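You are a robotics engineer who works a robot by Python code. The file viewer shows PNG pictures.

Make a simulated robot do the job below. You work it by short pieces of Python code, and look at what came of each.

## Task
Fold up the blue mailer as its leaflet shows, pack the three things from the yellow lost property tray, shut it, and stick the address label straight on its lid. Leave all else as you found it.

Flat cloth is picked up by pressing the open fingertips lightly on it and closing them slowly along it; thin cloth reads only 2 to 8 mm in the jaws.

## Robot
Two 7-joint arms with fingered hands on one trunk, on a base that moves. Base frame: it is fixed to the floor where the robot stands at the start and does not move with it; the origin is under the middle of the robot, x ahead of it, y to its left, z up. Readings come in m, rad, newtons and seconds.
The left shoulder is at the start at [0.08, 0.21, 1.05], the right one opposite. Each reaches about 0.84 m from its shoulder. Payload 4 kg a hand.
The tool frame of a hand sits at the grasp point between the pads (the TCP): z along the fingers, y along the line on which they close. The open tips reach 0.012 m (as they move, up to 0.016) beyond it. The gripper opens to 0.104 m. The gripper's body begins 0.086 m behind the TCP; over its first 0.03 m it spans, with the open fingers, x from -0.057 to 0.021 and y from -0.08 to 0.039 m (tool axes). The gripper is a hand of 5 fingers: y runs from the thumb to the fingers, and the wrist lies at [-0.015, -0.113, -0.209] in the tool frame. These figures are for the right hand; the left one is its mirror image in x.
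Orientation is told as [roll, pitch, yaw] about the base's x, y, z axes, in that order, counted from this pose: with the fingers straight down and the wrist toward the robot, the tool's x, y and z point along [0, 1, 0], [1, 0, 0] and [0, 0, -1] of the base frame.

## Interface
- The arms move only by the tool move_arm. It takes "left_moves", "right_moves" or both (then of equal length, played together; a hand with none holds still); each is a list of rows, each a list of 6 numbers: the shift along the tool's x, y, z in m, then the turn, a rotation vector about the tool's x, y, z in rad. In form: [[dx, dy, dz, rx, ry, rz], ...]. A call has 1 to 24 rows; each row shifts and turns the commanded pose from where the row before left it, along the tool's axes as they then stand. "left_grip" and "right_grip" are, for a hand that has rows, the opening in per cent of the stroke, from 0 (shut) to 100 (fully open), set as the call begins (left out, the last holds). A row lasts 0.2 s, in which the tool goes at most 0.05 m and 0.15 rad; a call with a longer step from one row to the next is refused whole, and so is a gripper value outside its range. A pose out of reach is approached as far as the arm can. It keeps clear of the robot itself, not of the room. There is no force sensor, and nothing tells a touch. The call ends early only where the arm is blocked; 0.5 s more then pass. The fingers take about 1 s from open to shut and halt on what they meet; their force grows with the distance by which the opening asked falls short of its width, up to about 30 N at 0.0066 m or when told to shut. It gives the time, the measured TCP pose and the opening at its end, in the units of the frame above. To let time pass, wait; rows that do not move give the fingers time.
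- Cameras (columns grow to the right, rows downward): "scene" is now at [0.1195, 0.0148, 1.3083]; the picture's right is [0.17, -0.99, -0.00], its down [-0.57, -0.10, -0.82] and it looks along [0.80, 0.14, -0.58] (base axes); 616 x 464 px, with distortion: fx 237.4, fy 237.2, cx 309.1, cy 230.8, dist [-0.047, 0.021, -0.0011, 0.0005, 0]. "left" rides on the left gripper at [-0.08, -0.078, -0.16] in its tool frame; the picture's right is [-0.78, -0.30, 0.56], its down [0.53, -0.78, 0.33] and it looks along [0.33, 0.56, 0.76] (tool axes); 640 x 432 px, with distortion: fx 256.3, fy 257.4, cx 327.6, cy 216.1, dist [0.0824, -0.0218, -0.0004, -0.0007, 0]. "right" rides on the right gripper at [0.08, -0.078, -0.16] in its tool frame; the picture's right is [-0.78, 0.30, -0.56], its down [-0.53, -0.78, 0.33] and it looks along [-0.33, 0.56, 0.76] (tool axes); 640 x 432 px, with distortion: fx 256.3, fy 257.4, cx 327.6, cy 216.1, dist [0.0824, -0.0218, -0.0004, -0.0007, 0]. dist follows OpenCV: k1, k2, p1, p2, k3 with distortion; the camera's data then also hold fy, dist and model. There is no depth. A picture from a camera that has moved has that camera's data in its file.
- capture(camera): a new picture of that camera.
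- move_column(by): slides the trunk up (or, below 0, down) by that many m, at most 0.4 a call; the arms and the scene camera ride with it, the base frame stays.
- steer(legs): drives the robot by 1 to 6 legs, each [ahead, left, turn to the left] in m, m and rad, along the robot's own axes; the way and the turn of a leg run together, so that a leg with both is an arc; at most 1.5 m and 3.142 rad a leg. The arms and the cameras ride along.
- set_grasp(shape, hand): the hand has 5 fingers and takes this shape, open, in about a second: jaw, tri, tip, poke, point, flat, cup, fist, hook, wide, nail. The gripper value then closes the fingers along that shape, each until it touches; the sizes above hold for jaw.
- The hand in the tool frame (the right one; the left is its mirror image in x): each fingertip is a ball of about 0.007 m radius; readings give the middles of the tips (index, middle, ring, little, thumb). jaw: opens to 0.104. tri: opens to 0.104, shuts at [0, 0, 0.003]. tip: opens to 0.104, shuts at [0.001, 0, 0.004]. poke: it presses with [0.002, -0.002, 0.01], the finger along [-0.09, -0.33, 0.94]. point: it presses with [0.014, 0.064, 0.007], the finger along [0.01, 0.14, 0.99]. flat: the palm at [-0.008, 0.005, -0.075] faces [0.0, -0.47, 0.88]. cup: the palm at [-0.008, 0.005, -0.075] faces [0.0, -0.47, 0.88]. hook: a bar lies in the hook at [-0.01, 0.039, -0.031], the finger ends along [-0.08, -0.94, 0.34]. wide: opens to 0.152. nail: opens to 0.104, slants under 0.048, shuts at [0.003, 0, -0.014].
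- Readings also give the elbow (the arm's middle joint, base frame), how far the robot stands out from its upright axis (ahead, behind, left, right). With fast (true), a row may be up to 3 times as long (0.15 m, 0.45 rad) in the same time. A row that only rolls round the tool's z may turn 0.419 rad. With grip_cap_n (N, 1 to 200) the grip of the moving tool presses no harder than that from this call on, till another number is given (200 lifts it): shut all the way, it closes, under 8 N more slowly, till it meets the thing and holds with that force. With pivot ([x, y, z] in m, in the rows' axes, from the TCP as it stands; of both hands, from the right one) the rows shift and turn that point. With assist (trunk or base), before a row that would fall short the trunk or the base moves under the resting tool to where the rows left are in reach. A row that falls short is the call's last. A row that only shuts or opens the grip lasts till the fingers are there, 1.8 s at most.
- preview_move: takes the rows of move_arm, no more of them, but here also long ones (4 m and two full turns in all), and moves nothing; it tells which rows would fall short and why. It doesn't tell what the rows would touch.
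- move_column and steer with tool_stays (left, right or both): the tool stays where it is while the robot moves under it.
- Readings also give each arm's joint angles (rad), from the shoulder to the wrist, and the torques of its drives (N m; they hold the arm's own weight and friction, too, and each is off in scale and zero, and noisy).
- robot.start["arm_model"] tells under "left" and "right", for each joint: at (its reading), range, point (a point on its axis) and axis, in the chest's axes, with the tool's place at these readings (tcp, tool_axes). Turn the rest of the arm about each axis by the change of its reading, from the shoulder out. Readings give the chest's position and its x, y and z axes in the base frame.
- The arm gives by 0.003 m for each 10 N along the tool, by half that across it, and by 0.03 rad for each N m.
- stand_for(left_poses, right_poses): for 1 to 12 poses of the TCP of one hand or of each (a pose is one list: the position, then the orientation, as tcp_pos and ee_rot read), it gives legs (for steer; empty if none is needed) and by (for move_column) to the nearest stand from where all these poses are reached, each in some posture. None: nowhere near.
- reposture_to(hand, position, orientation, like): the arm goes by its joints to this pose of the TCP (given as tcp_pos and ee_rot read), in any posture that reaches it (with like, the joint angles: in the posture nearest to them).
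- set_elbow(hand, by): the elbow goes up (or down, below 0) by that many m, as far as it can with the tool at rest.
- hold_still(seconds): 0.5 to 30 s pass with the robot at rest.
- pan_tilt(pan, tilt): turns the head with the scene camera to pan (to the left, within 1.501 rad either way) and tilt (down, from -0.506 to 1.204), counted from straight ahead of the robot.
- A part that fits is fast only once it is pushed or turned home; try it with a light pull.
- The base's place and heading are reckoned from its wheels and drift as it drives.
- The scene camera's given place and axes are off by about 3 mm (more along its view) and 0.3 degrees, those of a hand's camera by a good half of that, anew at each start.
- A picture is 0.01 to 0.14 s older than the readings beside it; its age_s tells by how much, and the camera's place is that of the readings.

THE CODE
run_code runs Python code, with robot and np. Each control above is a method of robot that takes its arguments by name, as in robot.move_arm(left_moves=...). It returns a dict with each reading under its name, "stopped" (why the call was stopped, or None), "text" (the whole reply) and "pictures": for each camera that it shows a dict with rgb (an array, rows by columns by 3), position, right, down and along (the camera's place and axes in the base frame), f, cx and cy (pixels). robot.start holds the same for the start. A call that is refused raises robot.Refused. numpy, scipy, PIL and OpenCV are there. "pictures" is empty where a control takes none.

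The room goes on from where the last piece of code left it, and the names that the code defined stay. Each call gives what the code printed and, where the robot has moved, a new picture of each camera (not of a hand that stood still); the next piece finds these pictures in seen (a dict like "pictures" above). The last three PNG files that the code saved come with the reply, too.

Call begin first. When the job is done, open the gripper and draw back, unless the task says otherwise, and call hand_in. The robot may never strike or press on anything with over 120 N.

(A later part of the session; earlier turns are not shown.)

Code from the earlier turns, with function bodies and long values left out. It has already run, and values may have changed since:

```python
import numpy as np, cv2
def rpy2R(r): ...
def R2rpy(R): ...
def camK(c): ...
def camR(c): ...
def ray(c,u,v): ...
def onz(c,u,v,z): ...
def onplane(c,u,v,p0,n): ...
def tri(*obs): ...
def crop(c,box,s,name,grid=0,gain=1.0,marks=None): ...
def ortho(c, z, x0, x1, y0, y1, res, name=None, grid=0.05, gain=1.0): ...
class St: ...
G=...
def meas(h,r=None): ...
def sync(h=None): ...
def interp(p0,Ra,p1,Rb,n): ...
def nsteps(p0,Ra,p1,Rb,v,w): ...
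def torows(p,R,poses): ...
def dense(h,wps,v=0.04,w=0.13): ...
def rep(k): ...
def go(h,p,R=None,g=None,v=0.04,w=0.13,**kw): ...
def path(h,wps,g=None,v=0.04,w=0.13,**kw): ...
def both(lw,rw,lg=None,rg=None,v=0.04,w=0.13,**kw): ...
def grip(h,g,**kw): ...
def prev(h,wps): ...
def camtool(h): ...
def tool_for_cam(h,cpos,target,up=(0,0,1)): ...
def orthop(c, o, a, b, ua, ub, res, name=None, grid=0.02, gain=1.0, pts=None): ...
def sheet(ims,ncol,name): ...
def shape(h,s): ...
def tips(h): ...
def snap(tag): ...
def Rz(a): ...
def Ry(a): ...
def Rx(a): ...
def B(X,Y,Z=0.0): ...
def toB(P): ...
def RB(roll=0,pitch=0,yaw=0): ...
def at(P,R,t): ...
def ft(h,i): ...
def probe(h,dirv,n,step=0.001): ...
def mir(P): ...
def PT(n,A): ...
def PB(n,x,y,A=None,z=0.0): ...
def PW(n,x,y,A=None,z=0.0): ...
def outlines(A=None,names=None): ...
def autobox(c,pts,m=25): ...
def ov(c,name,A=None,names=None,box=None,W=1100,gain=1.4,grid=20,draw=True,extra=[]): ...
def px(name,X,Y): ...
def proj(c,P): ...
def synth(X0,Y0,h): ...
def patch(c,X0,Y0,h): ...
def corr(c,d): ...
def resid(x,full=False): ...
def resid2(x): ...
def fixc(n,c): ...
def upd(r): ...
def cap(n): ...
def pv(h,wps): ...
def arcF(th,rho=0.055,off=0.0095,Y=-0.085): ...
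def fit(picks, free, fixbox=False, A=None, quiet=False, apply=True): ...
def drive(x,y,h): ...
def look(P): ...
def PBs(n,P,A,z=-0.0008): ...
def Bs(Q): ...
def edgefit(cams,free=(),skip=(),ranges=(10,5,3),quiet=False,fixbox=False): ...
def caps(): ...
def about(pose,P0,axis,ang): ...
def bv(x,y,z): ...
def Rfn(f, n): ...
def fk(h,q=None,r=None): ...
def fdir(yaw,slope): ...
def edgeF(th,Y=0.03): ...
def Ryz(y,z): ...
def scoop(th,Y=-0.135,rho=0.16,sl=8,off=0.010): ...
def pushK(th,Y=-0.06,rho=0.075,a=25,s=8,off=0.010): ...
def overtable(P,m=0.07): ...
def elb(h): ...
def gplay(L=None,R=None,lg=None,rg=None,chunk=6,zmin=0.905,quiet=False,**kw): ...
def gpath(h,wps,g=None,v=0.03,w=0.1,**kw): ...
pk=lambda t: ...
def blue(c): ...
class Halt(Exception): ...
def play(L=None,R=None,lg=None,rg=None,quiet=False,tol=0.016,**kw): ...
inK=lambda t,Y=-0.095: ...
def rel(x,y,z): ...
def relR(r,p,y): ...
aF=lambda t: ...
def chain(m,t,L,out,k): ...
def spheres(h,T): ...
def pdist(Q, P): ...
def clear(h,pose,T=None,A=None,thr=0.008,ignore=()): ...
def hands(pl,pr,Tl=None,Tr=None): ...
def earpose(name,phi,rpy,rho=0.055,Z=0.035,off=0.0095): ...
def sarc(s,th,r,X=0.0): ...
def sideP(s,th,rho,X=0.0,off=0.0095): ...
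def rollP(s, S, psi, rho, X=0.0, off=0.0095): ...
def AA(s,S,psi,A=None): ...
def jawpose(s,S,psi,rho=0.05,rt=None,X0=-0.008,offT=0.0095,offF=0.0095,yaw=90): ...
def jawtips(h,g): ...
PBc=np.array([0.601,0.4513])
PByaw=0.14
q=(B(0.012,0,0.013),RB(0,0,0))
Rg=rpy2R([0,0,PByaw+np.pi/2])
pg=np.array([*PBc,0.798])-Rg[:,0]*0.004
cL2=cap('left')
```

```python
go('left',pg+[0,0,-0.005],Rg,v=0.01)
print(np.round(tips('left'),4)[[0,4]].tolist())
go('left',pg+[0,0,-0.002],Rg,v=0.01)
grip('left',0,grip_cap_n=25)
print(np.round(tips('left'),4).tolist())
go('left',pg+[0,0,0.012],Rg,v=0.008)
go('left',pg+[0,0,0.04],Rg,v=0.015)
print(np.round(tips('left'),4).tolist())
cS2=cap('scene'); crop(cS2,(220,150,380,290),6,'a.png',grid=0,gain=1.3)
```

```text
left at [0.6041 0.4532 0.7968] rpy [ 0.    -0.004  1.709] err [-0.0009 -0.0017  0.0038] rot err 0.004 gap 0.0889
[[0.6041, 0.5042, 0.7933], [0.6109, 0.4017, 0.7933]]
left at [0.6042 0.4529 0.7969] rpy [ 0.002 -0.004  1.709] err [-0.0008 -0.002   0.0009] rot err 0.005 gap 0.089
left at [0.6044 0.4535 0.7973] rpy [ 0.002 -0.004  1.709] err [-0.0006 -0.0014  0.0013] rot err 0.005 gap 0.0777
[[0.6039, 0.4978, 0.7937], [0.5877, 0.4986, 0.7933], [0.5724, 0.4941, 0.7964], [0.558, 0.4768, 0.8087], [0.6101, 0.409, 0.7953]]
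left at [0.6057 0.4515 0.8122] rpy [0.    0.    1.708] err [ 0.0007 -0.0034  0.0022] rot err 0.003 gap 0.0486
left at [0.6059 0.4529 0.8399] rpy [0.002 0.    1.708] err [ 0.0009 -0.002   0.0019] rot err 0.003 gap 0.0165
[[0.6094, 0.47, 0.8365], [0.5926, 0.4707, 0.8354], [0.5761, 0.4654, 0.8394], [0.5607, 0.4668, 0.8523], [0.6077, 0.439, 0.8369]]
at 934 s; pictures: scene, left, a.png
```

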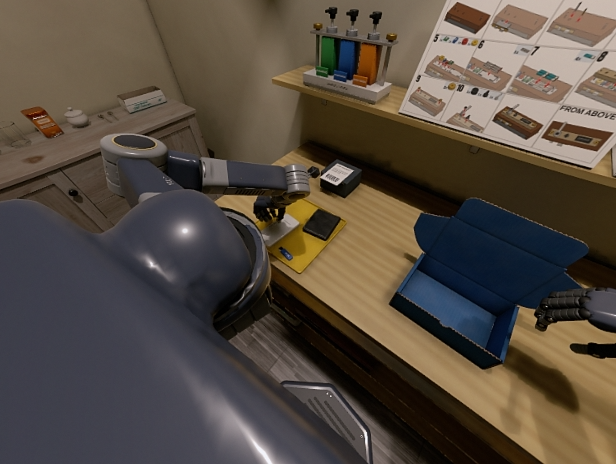

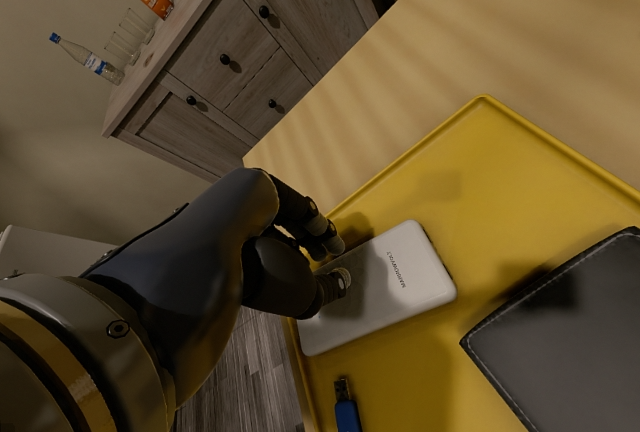

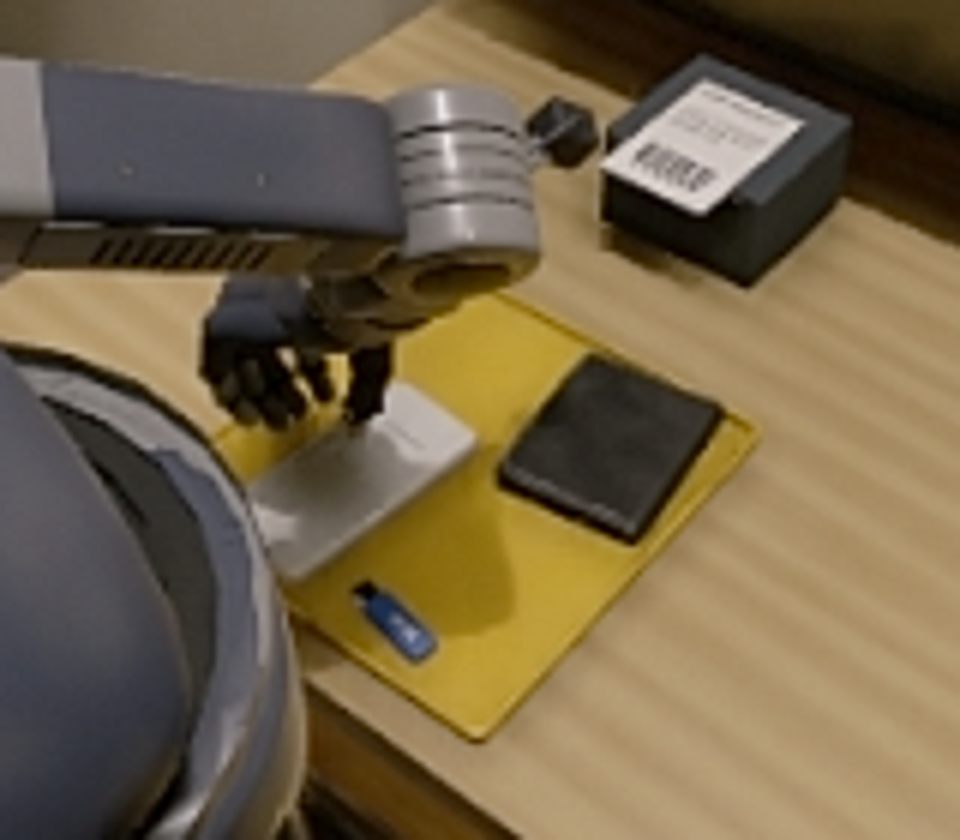

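```python
go('left',pg+[0,0,0.06],Rg,g=76,v=0.02)
cL2=cap('left')
ortho(cL2,0.801,0.50,0.72,0.34,0.56,0.00022,'b.png',grid=0.02,gain=1.3)
print(np.round(tips('left'),4).tolist())
```

```text
left at [0.6045 0.4517 0.8585] rpy [0.    0.    1.708] err [-0.0005 -0.0032  0.0005] rot err 0.003 gap 0.059
[[0.6046, 0.4919, 0.8543], [0.5886, 0.4866, 0.8539], [0.5724, 0.4854, 0.858], [0.5566, 0.4858, 0.8707], [0.61, 0.4106, 0.8548]]
at 935 s; pictures: scene, left, b.png
```

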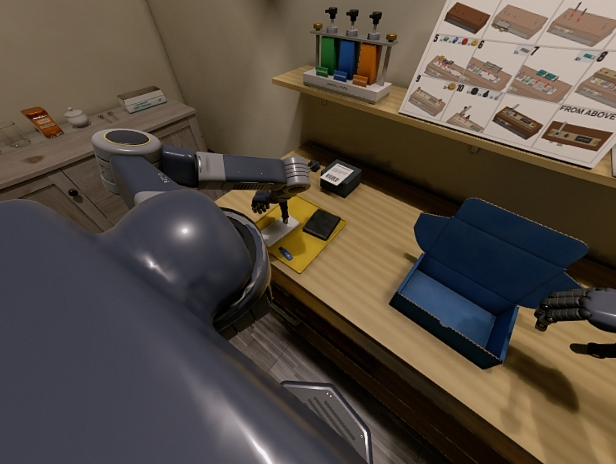

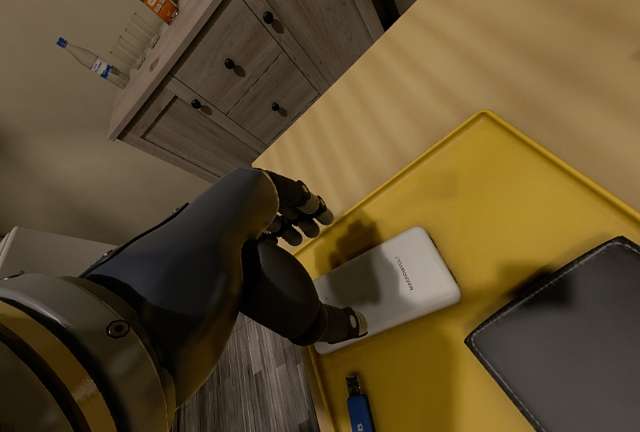

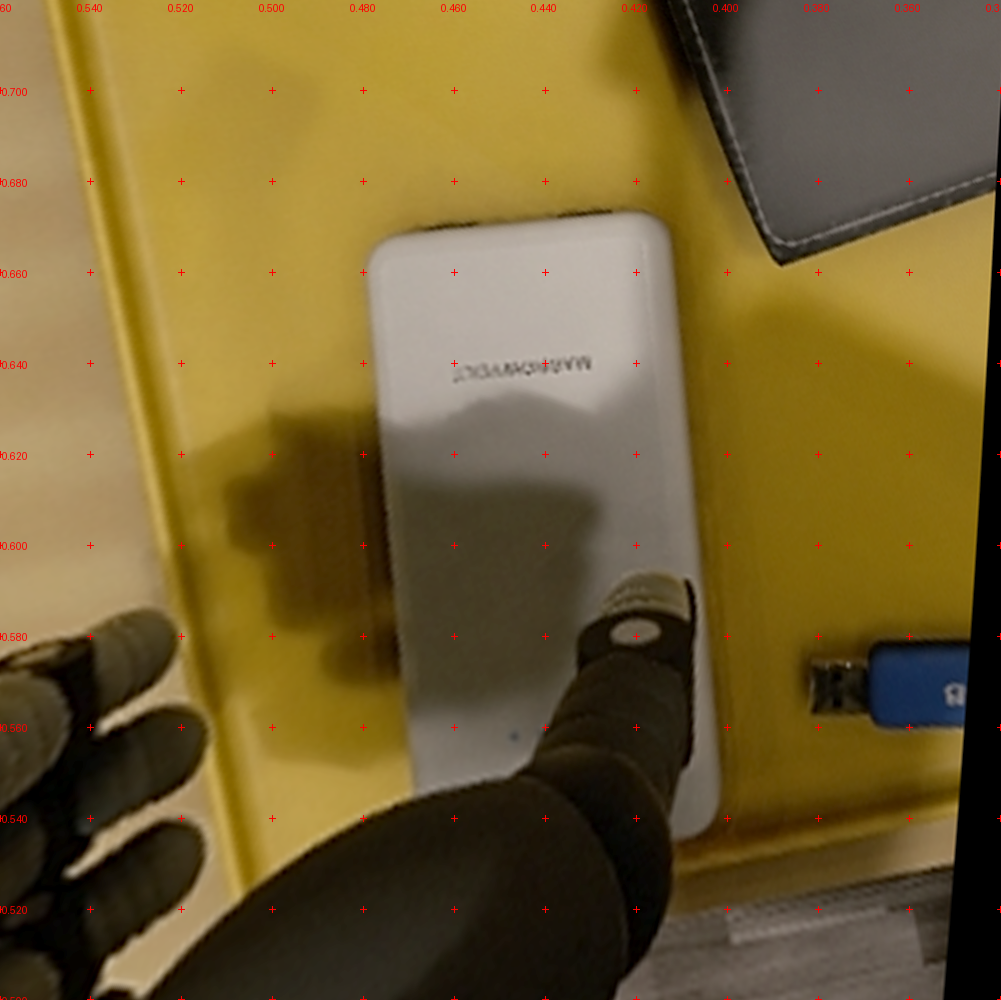

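```python
PBc=np.array([0.603,0.440]); PByaw=0.088
Rg=rpy2R([0,0,PByaw+np.pi/2]); pg=np.array([*PBc,0.798])-Rg[:,0]*0.004+np.array([0,0.002,0])
go('left',pg+[0,0,0.02],Rg,v=0.02)
grip('left',76)
print(np.round(tips('left'),4).tolist())
go('left',pg+[0,0,0.005],Rg,v=0.01)
go('left',pg+[0,0,0.0],Rg,v=0.01)
print(np.round(tips('left'),4).tolist())
grip('left',0,grip_cap_n=25)
robot.hold_still(seconds=0.5)
print(np.round(tips('left'),4).tolist())
cL2=cap('left'); crop(cL2,(240,150,480,400),4,'a.png',gain=1.5)
```

```text
left at [0.6074 0.4402 0.8184] rpy [ 0.001 -0.002  1.659] err [ 0.0004 -0.0022  0.0004] rot err 0.002 gap 0.0796
left at [0.6071 0.4402 0.8186] rpy [ 0.    -0.004  1.659] err [ 0.0001 -0.0022  0.0006] rot err 0.004 gap 0.0796
[[0.6087, 0.4874, 0.8149], [0.5917, 0.4851, 0.8152], [0.5755, 0.4834, 0.8188], [0.5612, 0.4816, 0.8319], [0.611, 0.3934, 0.8155]]
left at [0.6072 0.4407 0.804 ] rpy [ 0.    -0.002  1.658] err [ 0.0002 -0.0017  0.001 ] rot err 0.002 gap 0.0796
left at [0.6064 0.4407 0.7981] rpy [ 0.    -0.004  1.659] err [-0.0006 -0.0017  0.0001] rot err 0.004 gap 0.0796
[[0.608, 0.4879, 0.7944], [0.591, 0.4856, 0.7947], [0.5748, 0.4839, 0.7983], [0.5605, 0.4821, 0.8114], [0.6103, 0.3939, 0.795]]
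left at [0.6062 0.4406 0.7978] rpy [ 0.    -0.004  1.658] err [-0.0008 -0.0018 -0.0002] rot err 0.004 gap 0.0575
[[0.608, 0.4792, 0.7937], [0.5918, 0.4779, 0.7943], [0.5743, 0.4746, 0.7984], [0.5607, 0.4769, 0.8097], [0.6106, 0.4017, 0.7945]]
at 940 s; pictures: scene, left, a.png
```

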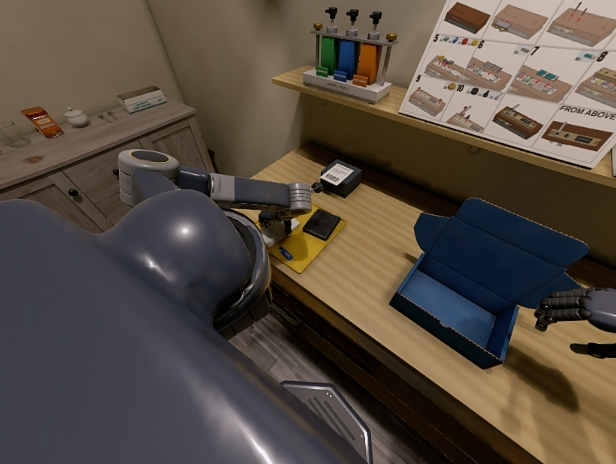

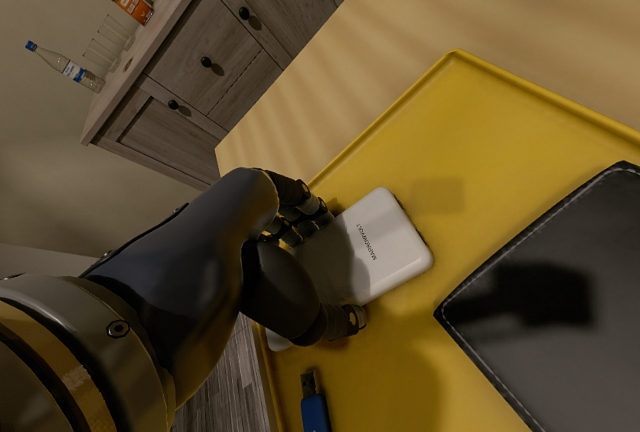

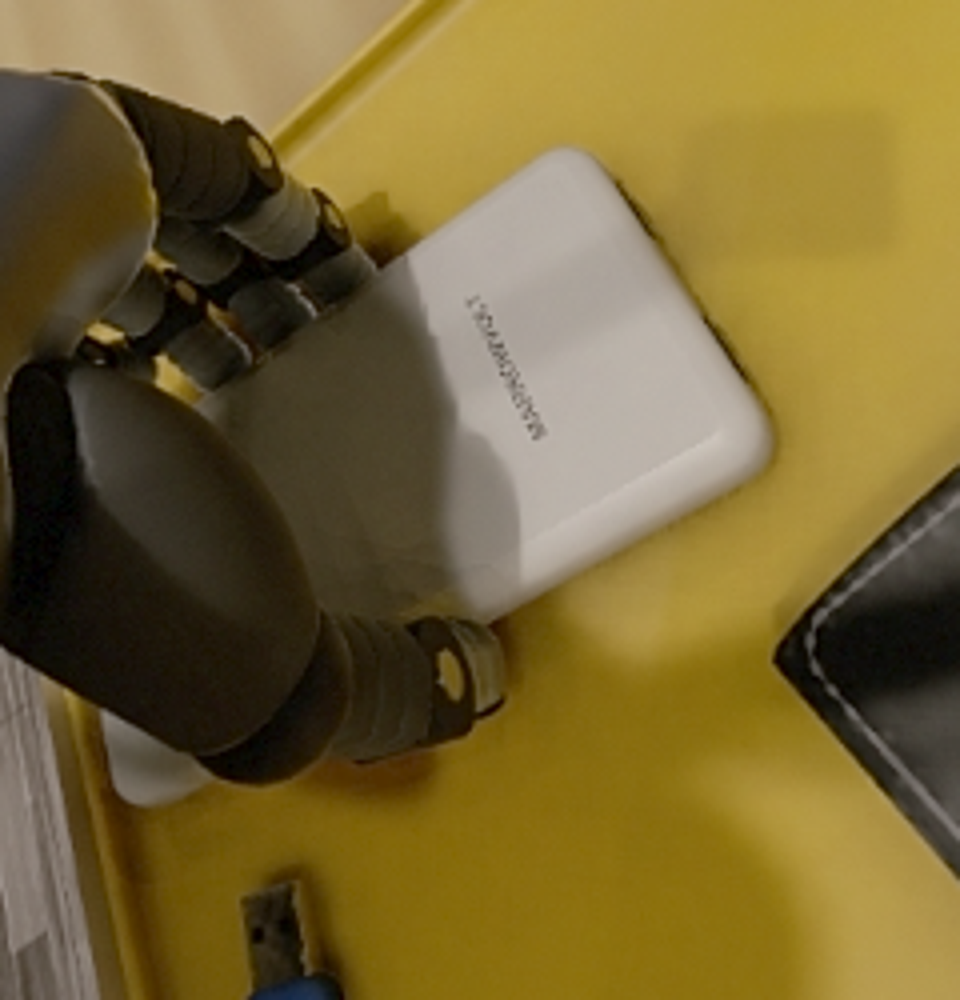

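```python
go('left',pg+[0,0,0.01],Rg,v=0.005)
print(np.round(tips('left'),4).tolist())
if G.last['left_finger_gap']>0.05:
    go('left',pg+[0,0,0.03],Rg,v=0.01)
    robot.hold_still(seconds=1)
    print(np.round(tips('left'),4).tolist())
cL2=cap('left'); crop(cL2,(240,150,480,400),4,'a.png',gain=1.5)
cS2=cap('scene'); crop(cS2,(220,150,380,290),6,'b.png',grid=0,gain=1.3)
```

```text
left at [0.6075 0.4401 0.8073] rpy [ 0.    -0.002  1.659] err [ 0.0005 -0.0023 -0.0007] rot err 0.002 gap 0.0567
[[0.6109, 0.4779, 0.804], [0.5943, 0.4763, 0.8027], [0.5756, 0.474, 0.8079], [0.5619, 0.4764, 0.8191], [0.6119, 0.4012, 0.8041]]
left at [0.6074 0.4416 0.827 ] rpy [ 0.    -0.002  1.659] err [ 0.0004 -0.0008 -0.001 ] rot err 0.002 gap 0.0564
[[0.6108, 0.4794, 0.8237], [0.5941, 0.4769, 0.8239], [0.577, 0.4766, 0.8262], [0.5618, 0.4788, 0.8391], [0.6117, 0.4019, 0.8236]]
at 943 s; pictures: scene, left, a.png, b.png
```

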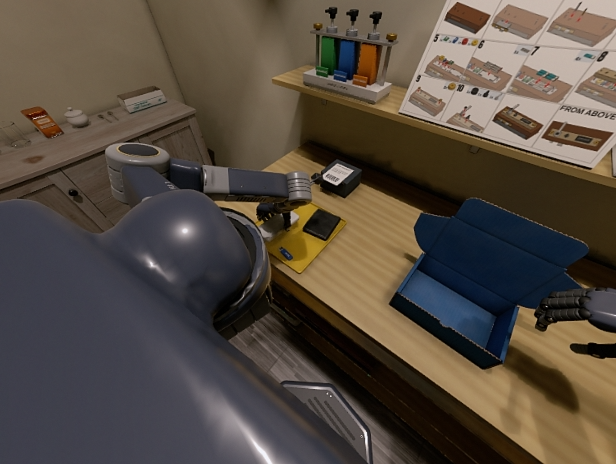

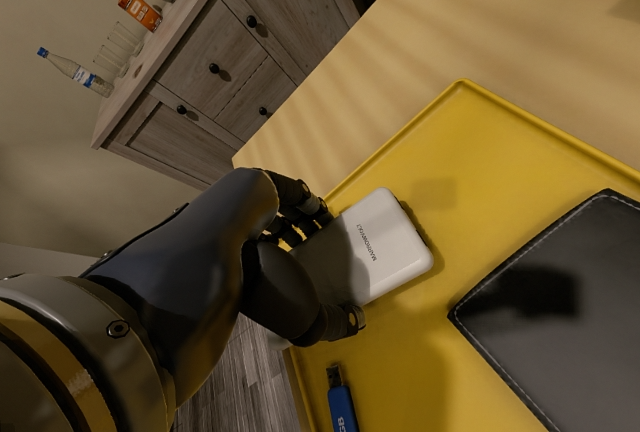

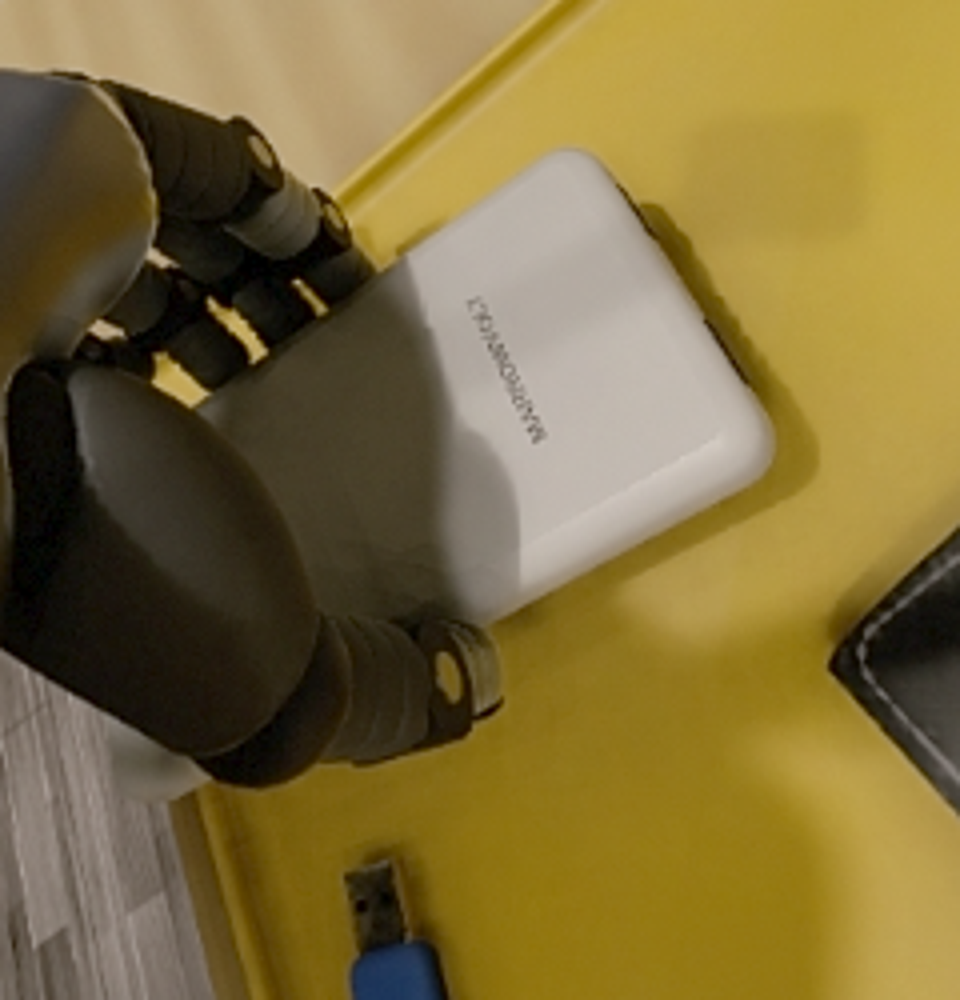

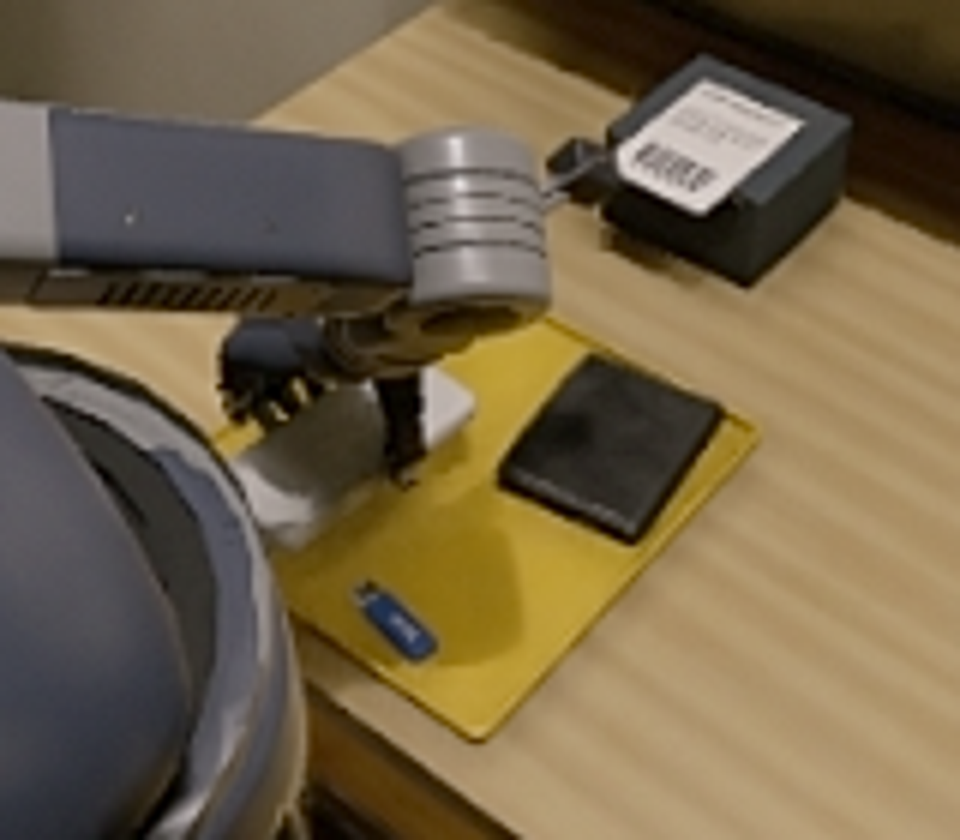

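```python
ortho(cL2,0.830,0.50,0.72,0.34,0.56,0.00022,'a.png',grid=0.02,gain=1.3)
gpath('right',[(B(-0.05,-0.30,0.2),RB(0,-10,70))],v=0.04)
look(B(0,0.1,0.03))
w=[(np.array([0.635,0.42,0.85]),Rg),(np.array([0.67,0.27,0.885]),rpy2R([0,0,0.9])),(B(-0.03,0.16,0.115),RB(0,0,10)),(B(-0.005,0.0,0.115),RB(0,0,0))]
print(pv('left',w+[(B(0,0,0.014),RB(0,0,0))]))
for q in w[2:]+[(B(0,0,0.014),RB(0,0,0))]: print(clear('left',q,T=jawtips('left',72),thr=0.012))
gpath('left',w,v=0.025,w=0.09)
cs=caps()
edgefit(cs,free=(),skip=('F','eFL','eFR','eKR','eKL','base'),ranges=(6,4,3))
ov(cs[1],'b.png',gain=1.6); ov(cs[0],'c.png')
```

```text
right at [ 0.7651 -0.3702  0.9838] rpy [ 0.006 -0.175  1.376] err [-0.0008  0.0011  0.0008] rot err 0.010 gap 0.0364
  elbow [0.4567, -0.5666, 1.1212]
every row is in reach
[]
[]
['base/middletip 3', 'K/middle0 6', 'table/middletip 5']
left at [ 0.7647 -0.0716  0.8968] rpy [0.007 0.006 0.148] err [-0.0016 -0.0037 -0.0012] rot err 0.009 gap 0.0557
  elbow [0.6296, 0.2235, 1.1499]
box [ 0.7726 -0.067   0.1596] {} n 358 med res 0.63
b.png box (0, 0, 609, 432) scale 1.806
c.png box (265, 96, 453, 280) scale 4.783
at 954 s; pictures: scene, right, left, a.png, b.png, c.png
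```

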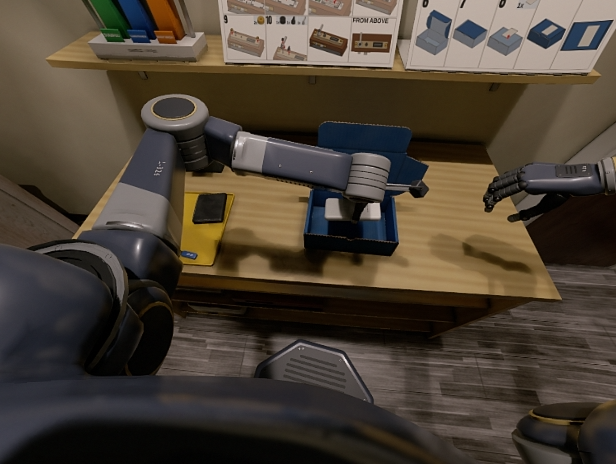

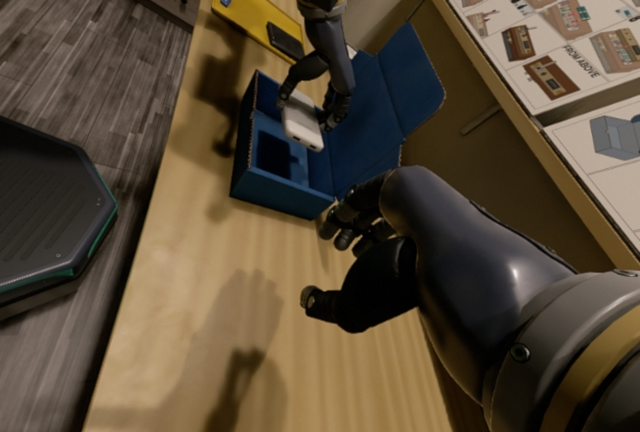

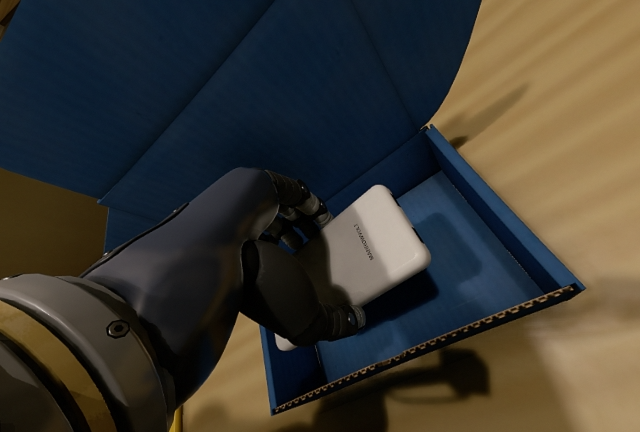

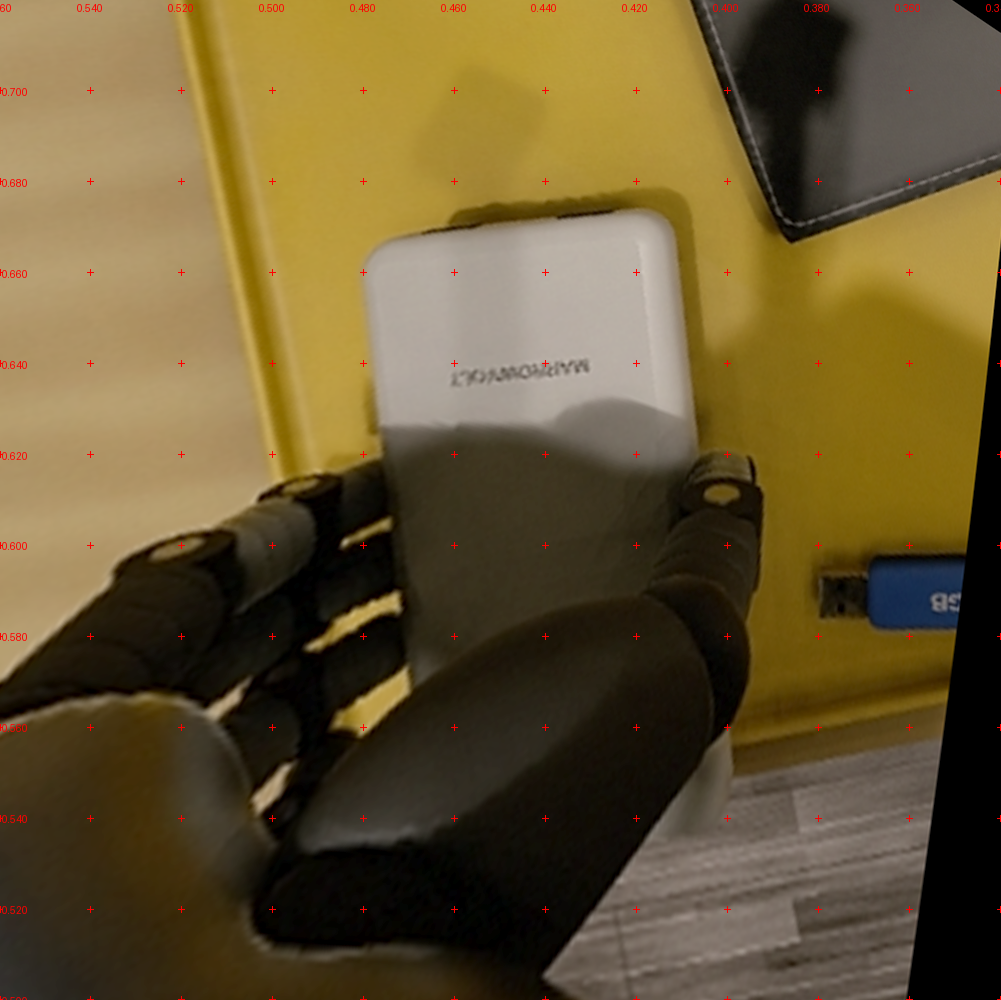

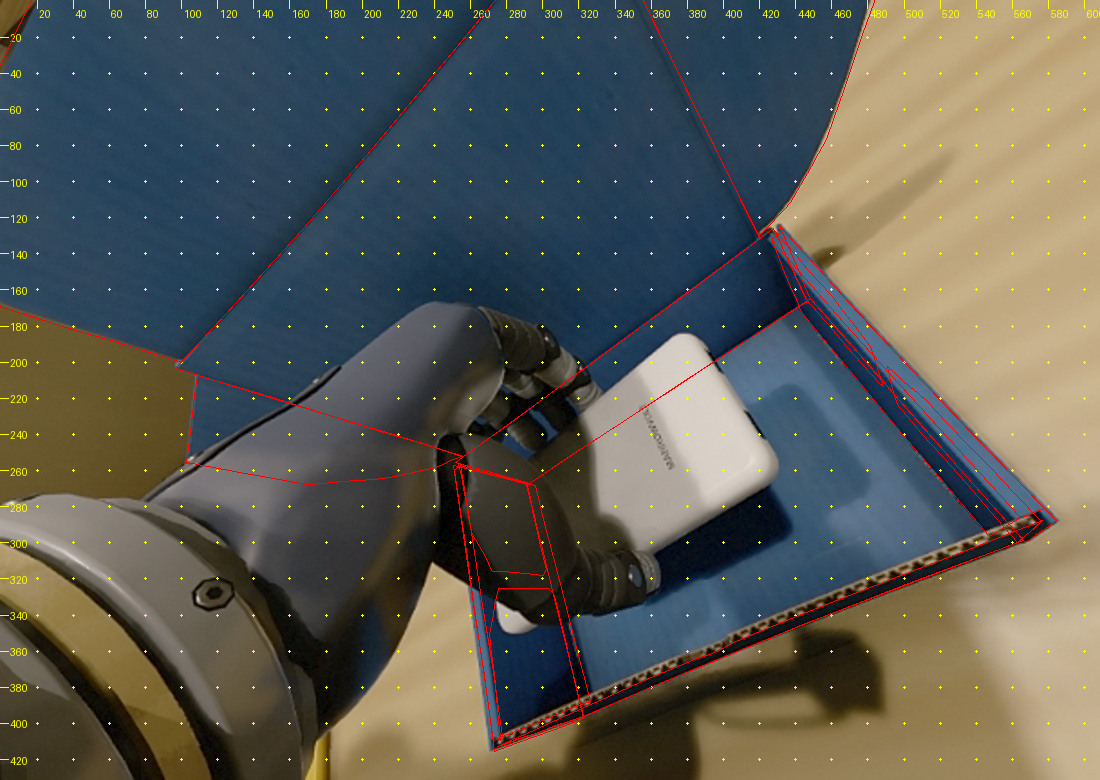

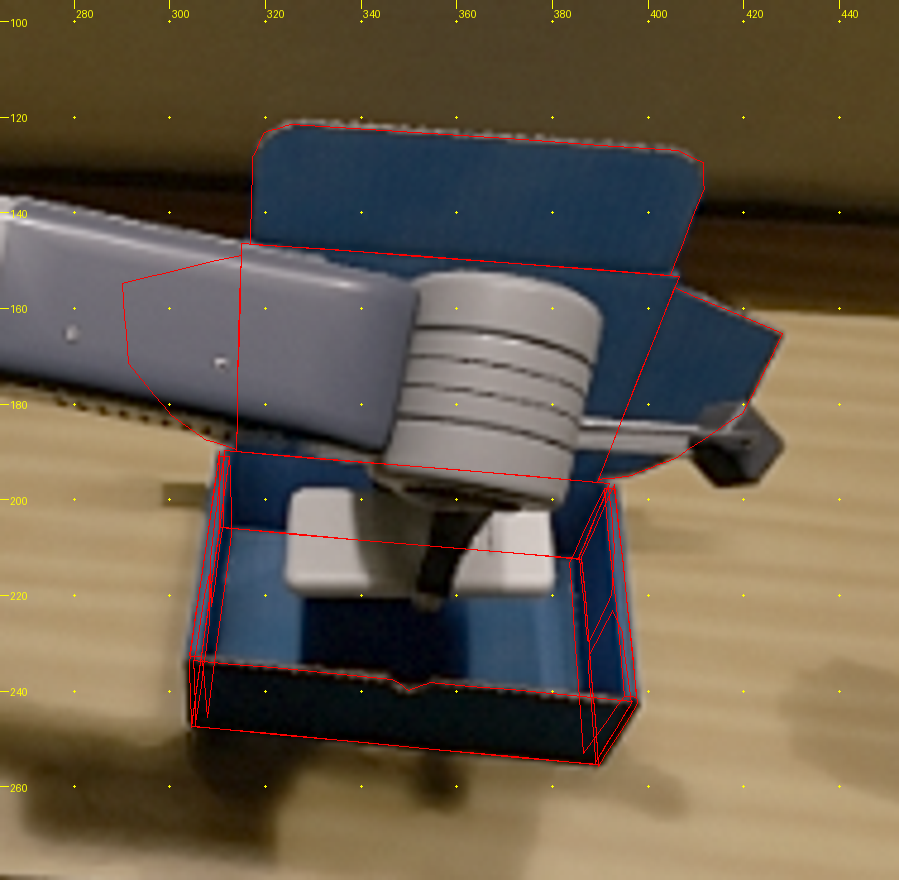

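```python
Rq=RB(0,0,-3)
path('left',[(B(0.003,0.0,0.07),Rq),(B(0.003,0.0,0.022),Rq)],v=0.02)
for z in (0.016,0.013,0.011):
    go('left',B(0.003,0,z),Rq,v=0.005)
    e=meas('left')[0][2]-G.cmd['left'][0][2]
    if e>0.0012: break
go('left',B(0.003,0,z+0.002),Rq,v=0.005)
grip('left',76)
print(np.round([toB(t) for t in tips('left')],4).tolist())
go('left',B(0.001,0,0.04),Rq,v=0.01)
go('left',B(-0.005,0,0.12),Rq,v=0.03)
cs=caps()
ov(cs[1],'b.png',gain=1.6,draw=False)
```

```text
left at [ 0.775  -0.0686  0.8035] rpy [ 0.001 -0.002  0.108] err [-0.0006 -0.0021 -0.0015] rot err 0.002 gap 0.0566
left at [ 0.7741 -0.0688  0.8008] rpy [ 0.005 -0.003  0.109] err [-0.0015 -0.0023  0.0018] rot err 0.006 gap 0.0566
left at [ 0.7738 -0.0688  0.8013] rpy [ 0.005 -0.003  0.109] err [-0.0018 -0.0023  0.0003] rot err 0.006 gap 0.0566
left at [ 0.7732 -0.0681  0.801 ] rpy [ 0.001 -0.001  0.107] err [-0.0024 -0.0016  0.    ] rot err 0.001 gap 0.0795
[[0.0462, -0.0097, 0.0139], [0.0467, 0.0075, 0.0141], [0.0491, 0.0234, 0.0183], [0.0523, 0.0385, 0.0332], [-0.0481, 0.0012, 0.015]]
left at [ 0.7719 -0.069   0.8221] rpy [ 0.003 -0.001  0.107] err [-0.0017 -0.0022 -0.0009] rot err 0.003 gap 0.0794
left at [ 0.765  -0.0688  0.9015] rpy [ 0.003 -0.003  0.107] err [-0.0027 -0.001  -0.0015] rot err 0.004 gap 0.0794
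b.png box (0, 0, 608, 432) scale 1.809
at 961 s; pictures: scene, left, b.png
```

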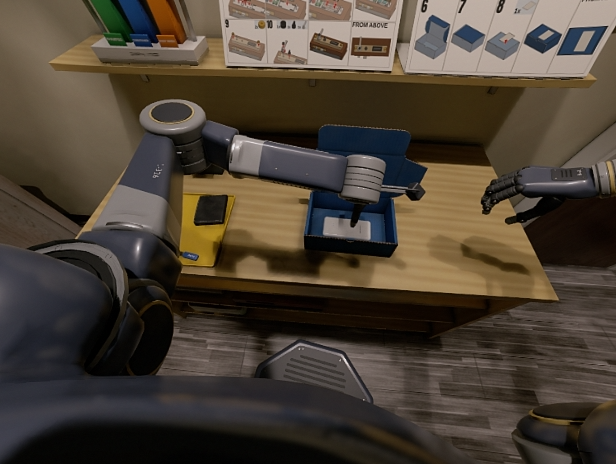

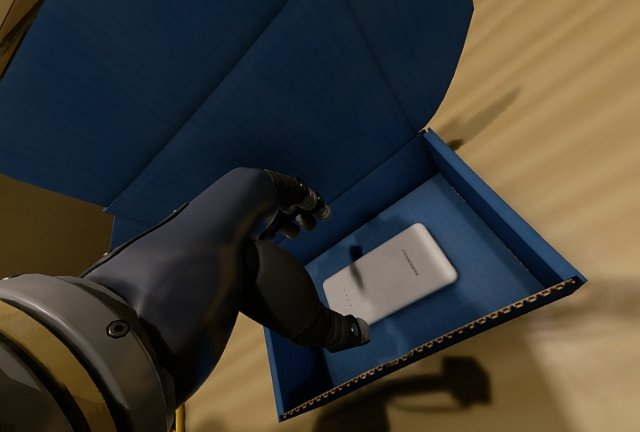

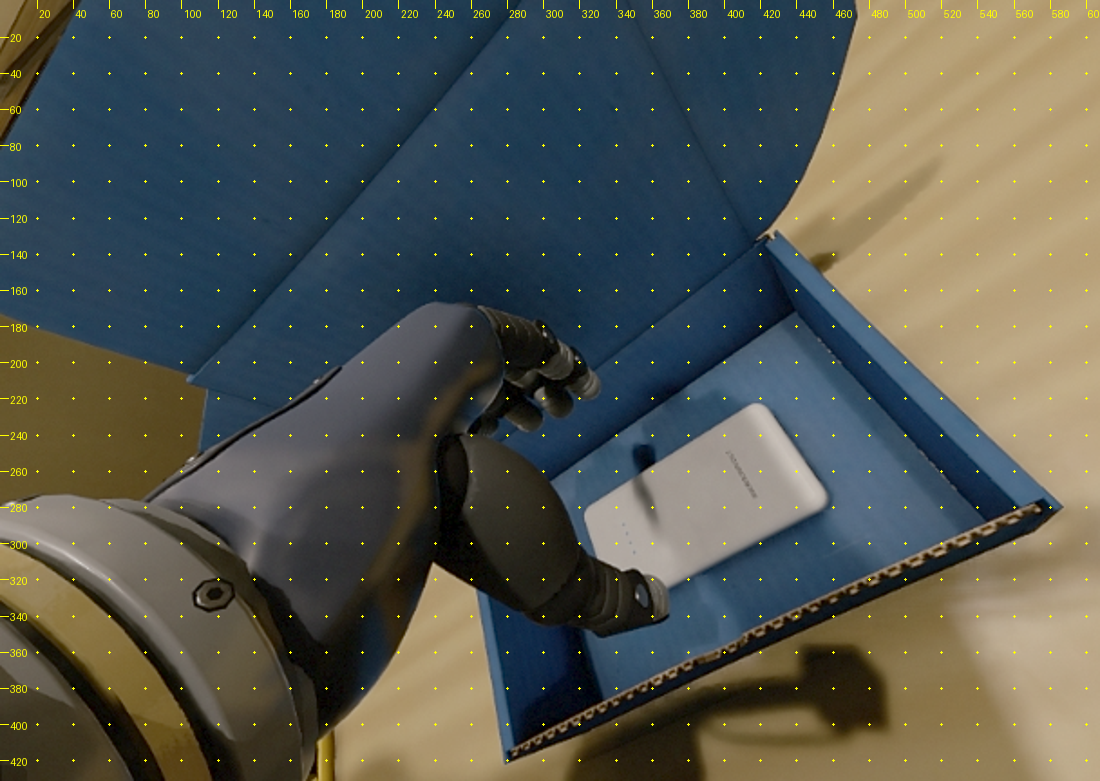

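```python
Wc=np.array([0.7275,0.364]); Wyaw=0.323
Rw=rpy2R([0,0,Wyaw+np.pi/2])
w=[(B(-0.04,0.16,0.13),RB(0,0,10)),(np.array([0.68,0.30,0.92]),rpy2R([0,0,0.5]))]
gpath('left',w,g=100,v=0.04)
cA=cap('left')
w=[(np.array([0.66,0.37,0.88]),rpy2R([0,0,1.4])),(np.array([0.67,0.37,0.87]),Rw)]
print(pv('left',w+[(np.array([0.7275,0.37,0.80]),Rw)]))
gpath('left',w,v=0.04)
cB=cap('left')
ortho(cA,0.80,0.62,0.84,0.26,0.48,0.00022,'a.png',grid=0.02,gain=1.5)
ortho(cB,0.80,0.62,0.84,0.26,0.48,0.00022,'b.png',grid=0.02,gain=1.5)
print(cA['position'],cB['position'])
```

```text
left at [0.6774 0.2987 0.9199] rpy [0.004 0.006 0.5  ] err [-0.0026 -0.0013 -0.0001] rot err 0.007 gap 0.101
  elbow [0.3311, 0.4335, 1.1728]
every row is in reach
left at [0.6694 0.3683 0.8702] rpy [0.003 0.003 1.889] err [-0.0006 -0.0017  0.0002] rot err 0.006 gap 0.101
  elbow [0.4433, 0.4166, 1.1539]
[0.6488 0.1897 1.0816] [0.771  0.3206 1.031 ]
at 969 s; pictures: scene, left, a.png, b.png
```

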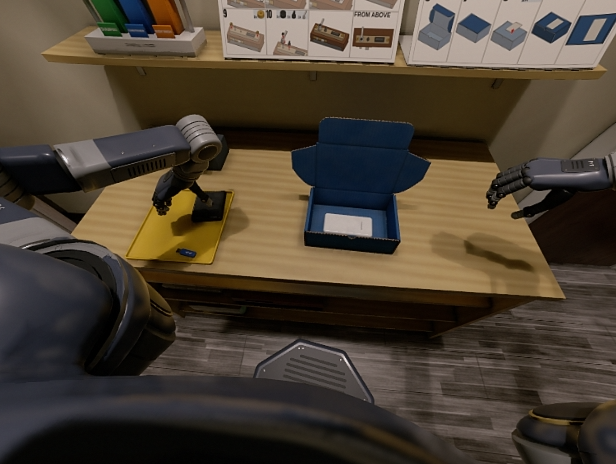

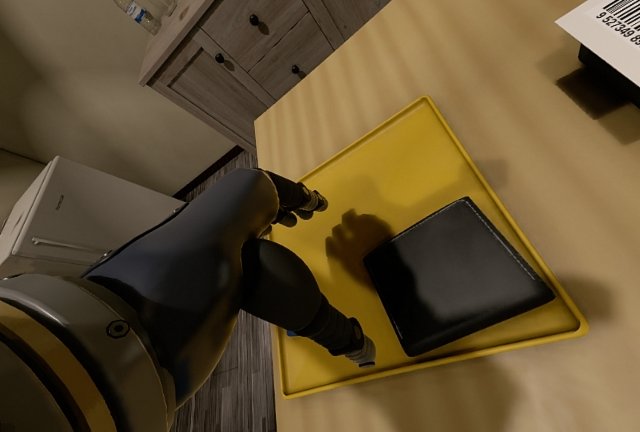

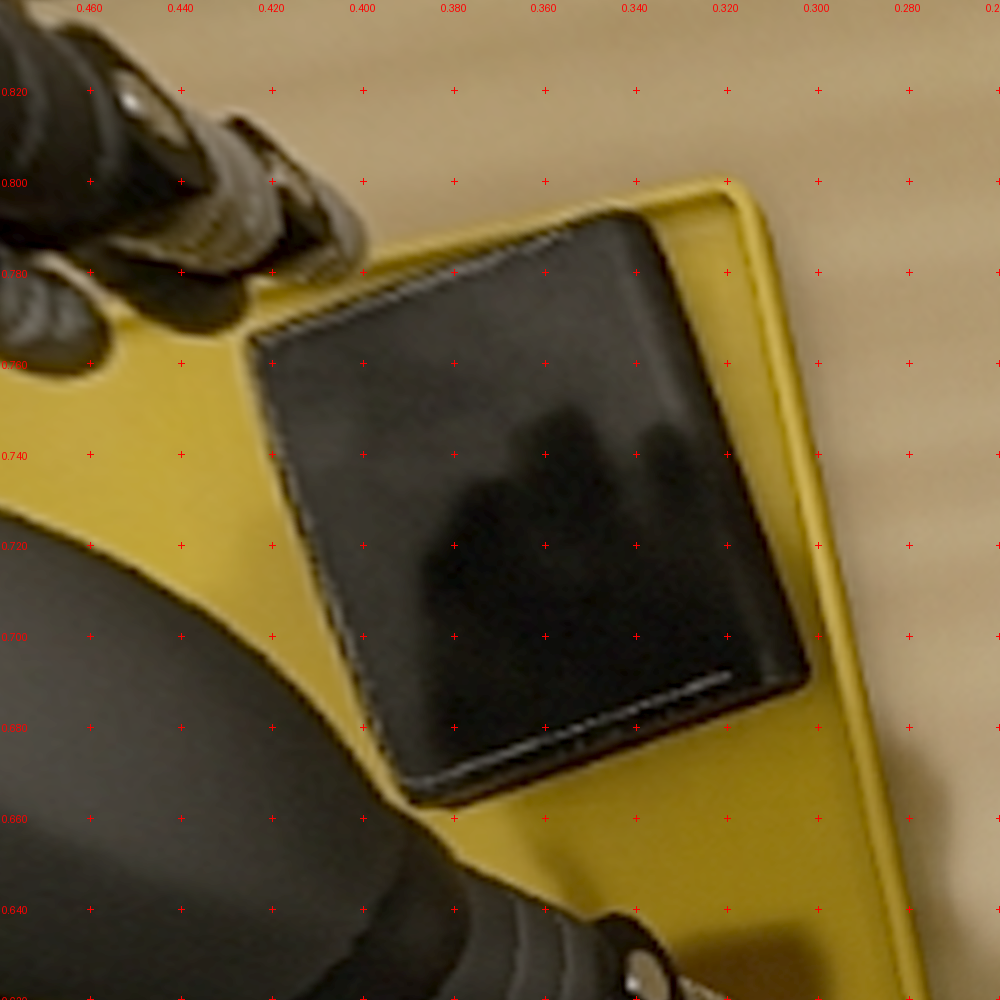

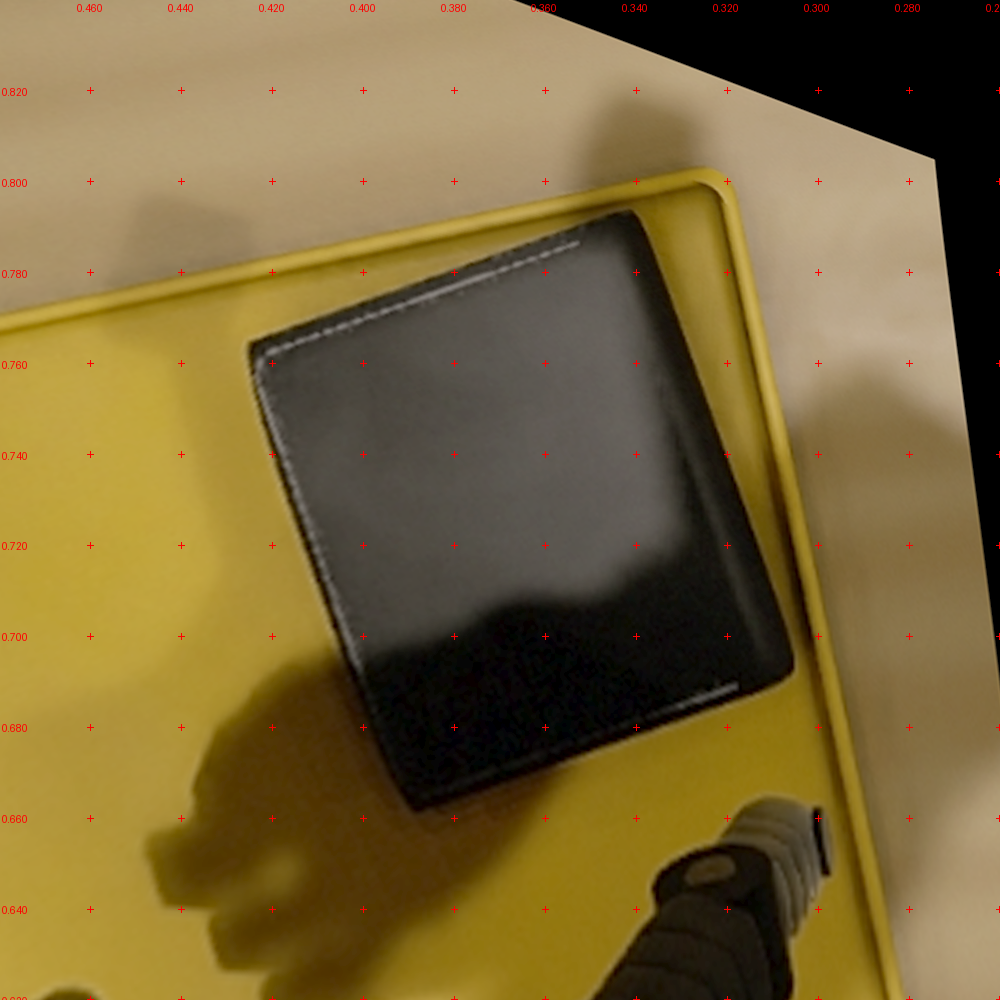

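```python
Wc=np.array([0.7276,0.365]); Wyaw=0.335
Rw=rpy2R([0,0,Wyaw+np.pi/2]); n_=Rw[:,1]
p0=np.array([*Wc,0.808])+n_*0.0055-Rw[:,0]*0.004+np.array([0.0005,0.0017,0])
path('left',[(p0+[0,0,0.05],Rw),(p0+[0,0,0.01],Rw)],v=0.03)
go('left',p0,Rw,v=0.005)
print(np.round(tips('left'),4).tolist())
c1=cap('left')
go('left',p0+n_*0.010+[0,0,-0.001],Rw,v=0.004)
go('left',p0+n_*0.017+[0,0,-0.005],Rw,v=0.004)
go('left',p0+n_*0.022+[0,0,-0.008],Rw,v=0.004)
print(np.round(tips('left'),4).tolist())
c2=cap('left')
ortho(c1,0.80,0.62,0.84,0.26,0.48,0.00022,'a.png',grid=0.02,gain=1.5)
ortho(c2,0.80,0.62,0.84,0.26,0.48,0.00022,'b.png',grid=0.02,gain=1.5)
```

```text
left at [0.7284 0.3722 0.8177] rpy [0.006 0.    1.9  ] err [-0.0017 -0.001  -0.0003] rot err 0.008 gap 0.101
left at [0.7288 0.3728 0.8091] rpy [0.004 0.    1.9  ] err [-0.0013 -0.0004  0.0011] rot err 0.007 gap 0.101
[[0.7159, 0.4287, 0.806], [0.6994, 0.4249, 0.8052], [0.6839, 0.4203, 0.8088], [0.67, 0.4099, 0.8268], [0.7483, 0.3167, 0.8069]]
left at [0.726  0.3801 0.8093] rpy [0.006 0.    1.9  ] err [-0.0008 -0.0026  0.0023] rot err 0.008 gap 0.101
left at [0.7232 0.3885 0.8044] rpy [0.004 0.    1.9  ] err [-0.0013 -0.0008  0.0014] rot err 0.007 gap 0.0989
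left at [0.7234 0.3923 0.801 ] rpy [0.006 0.    1.9  ] err [ 0.0006 -0.0017  0.001 ] rot err 0.008 gap 0.0949
[[0.7105, 0.4482, 0.7979], [0.694, 0.4444, 0.7972], [0.6785, 0.4398, 0.8008], [0.6652, 0.4293, 0.8189], [0.7424, 0.3367, 0.7999]]
at 975 s; pictures: scene, left, a.png, b.png
```

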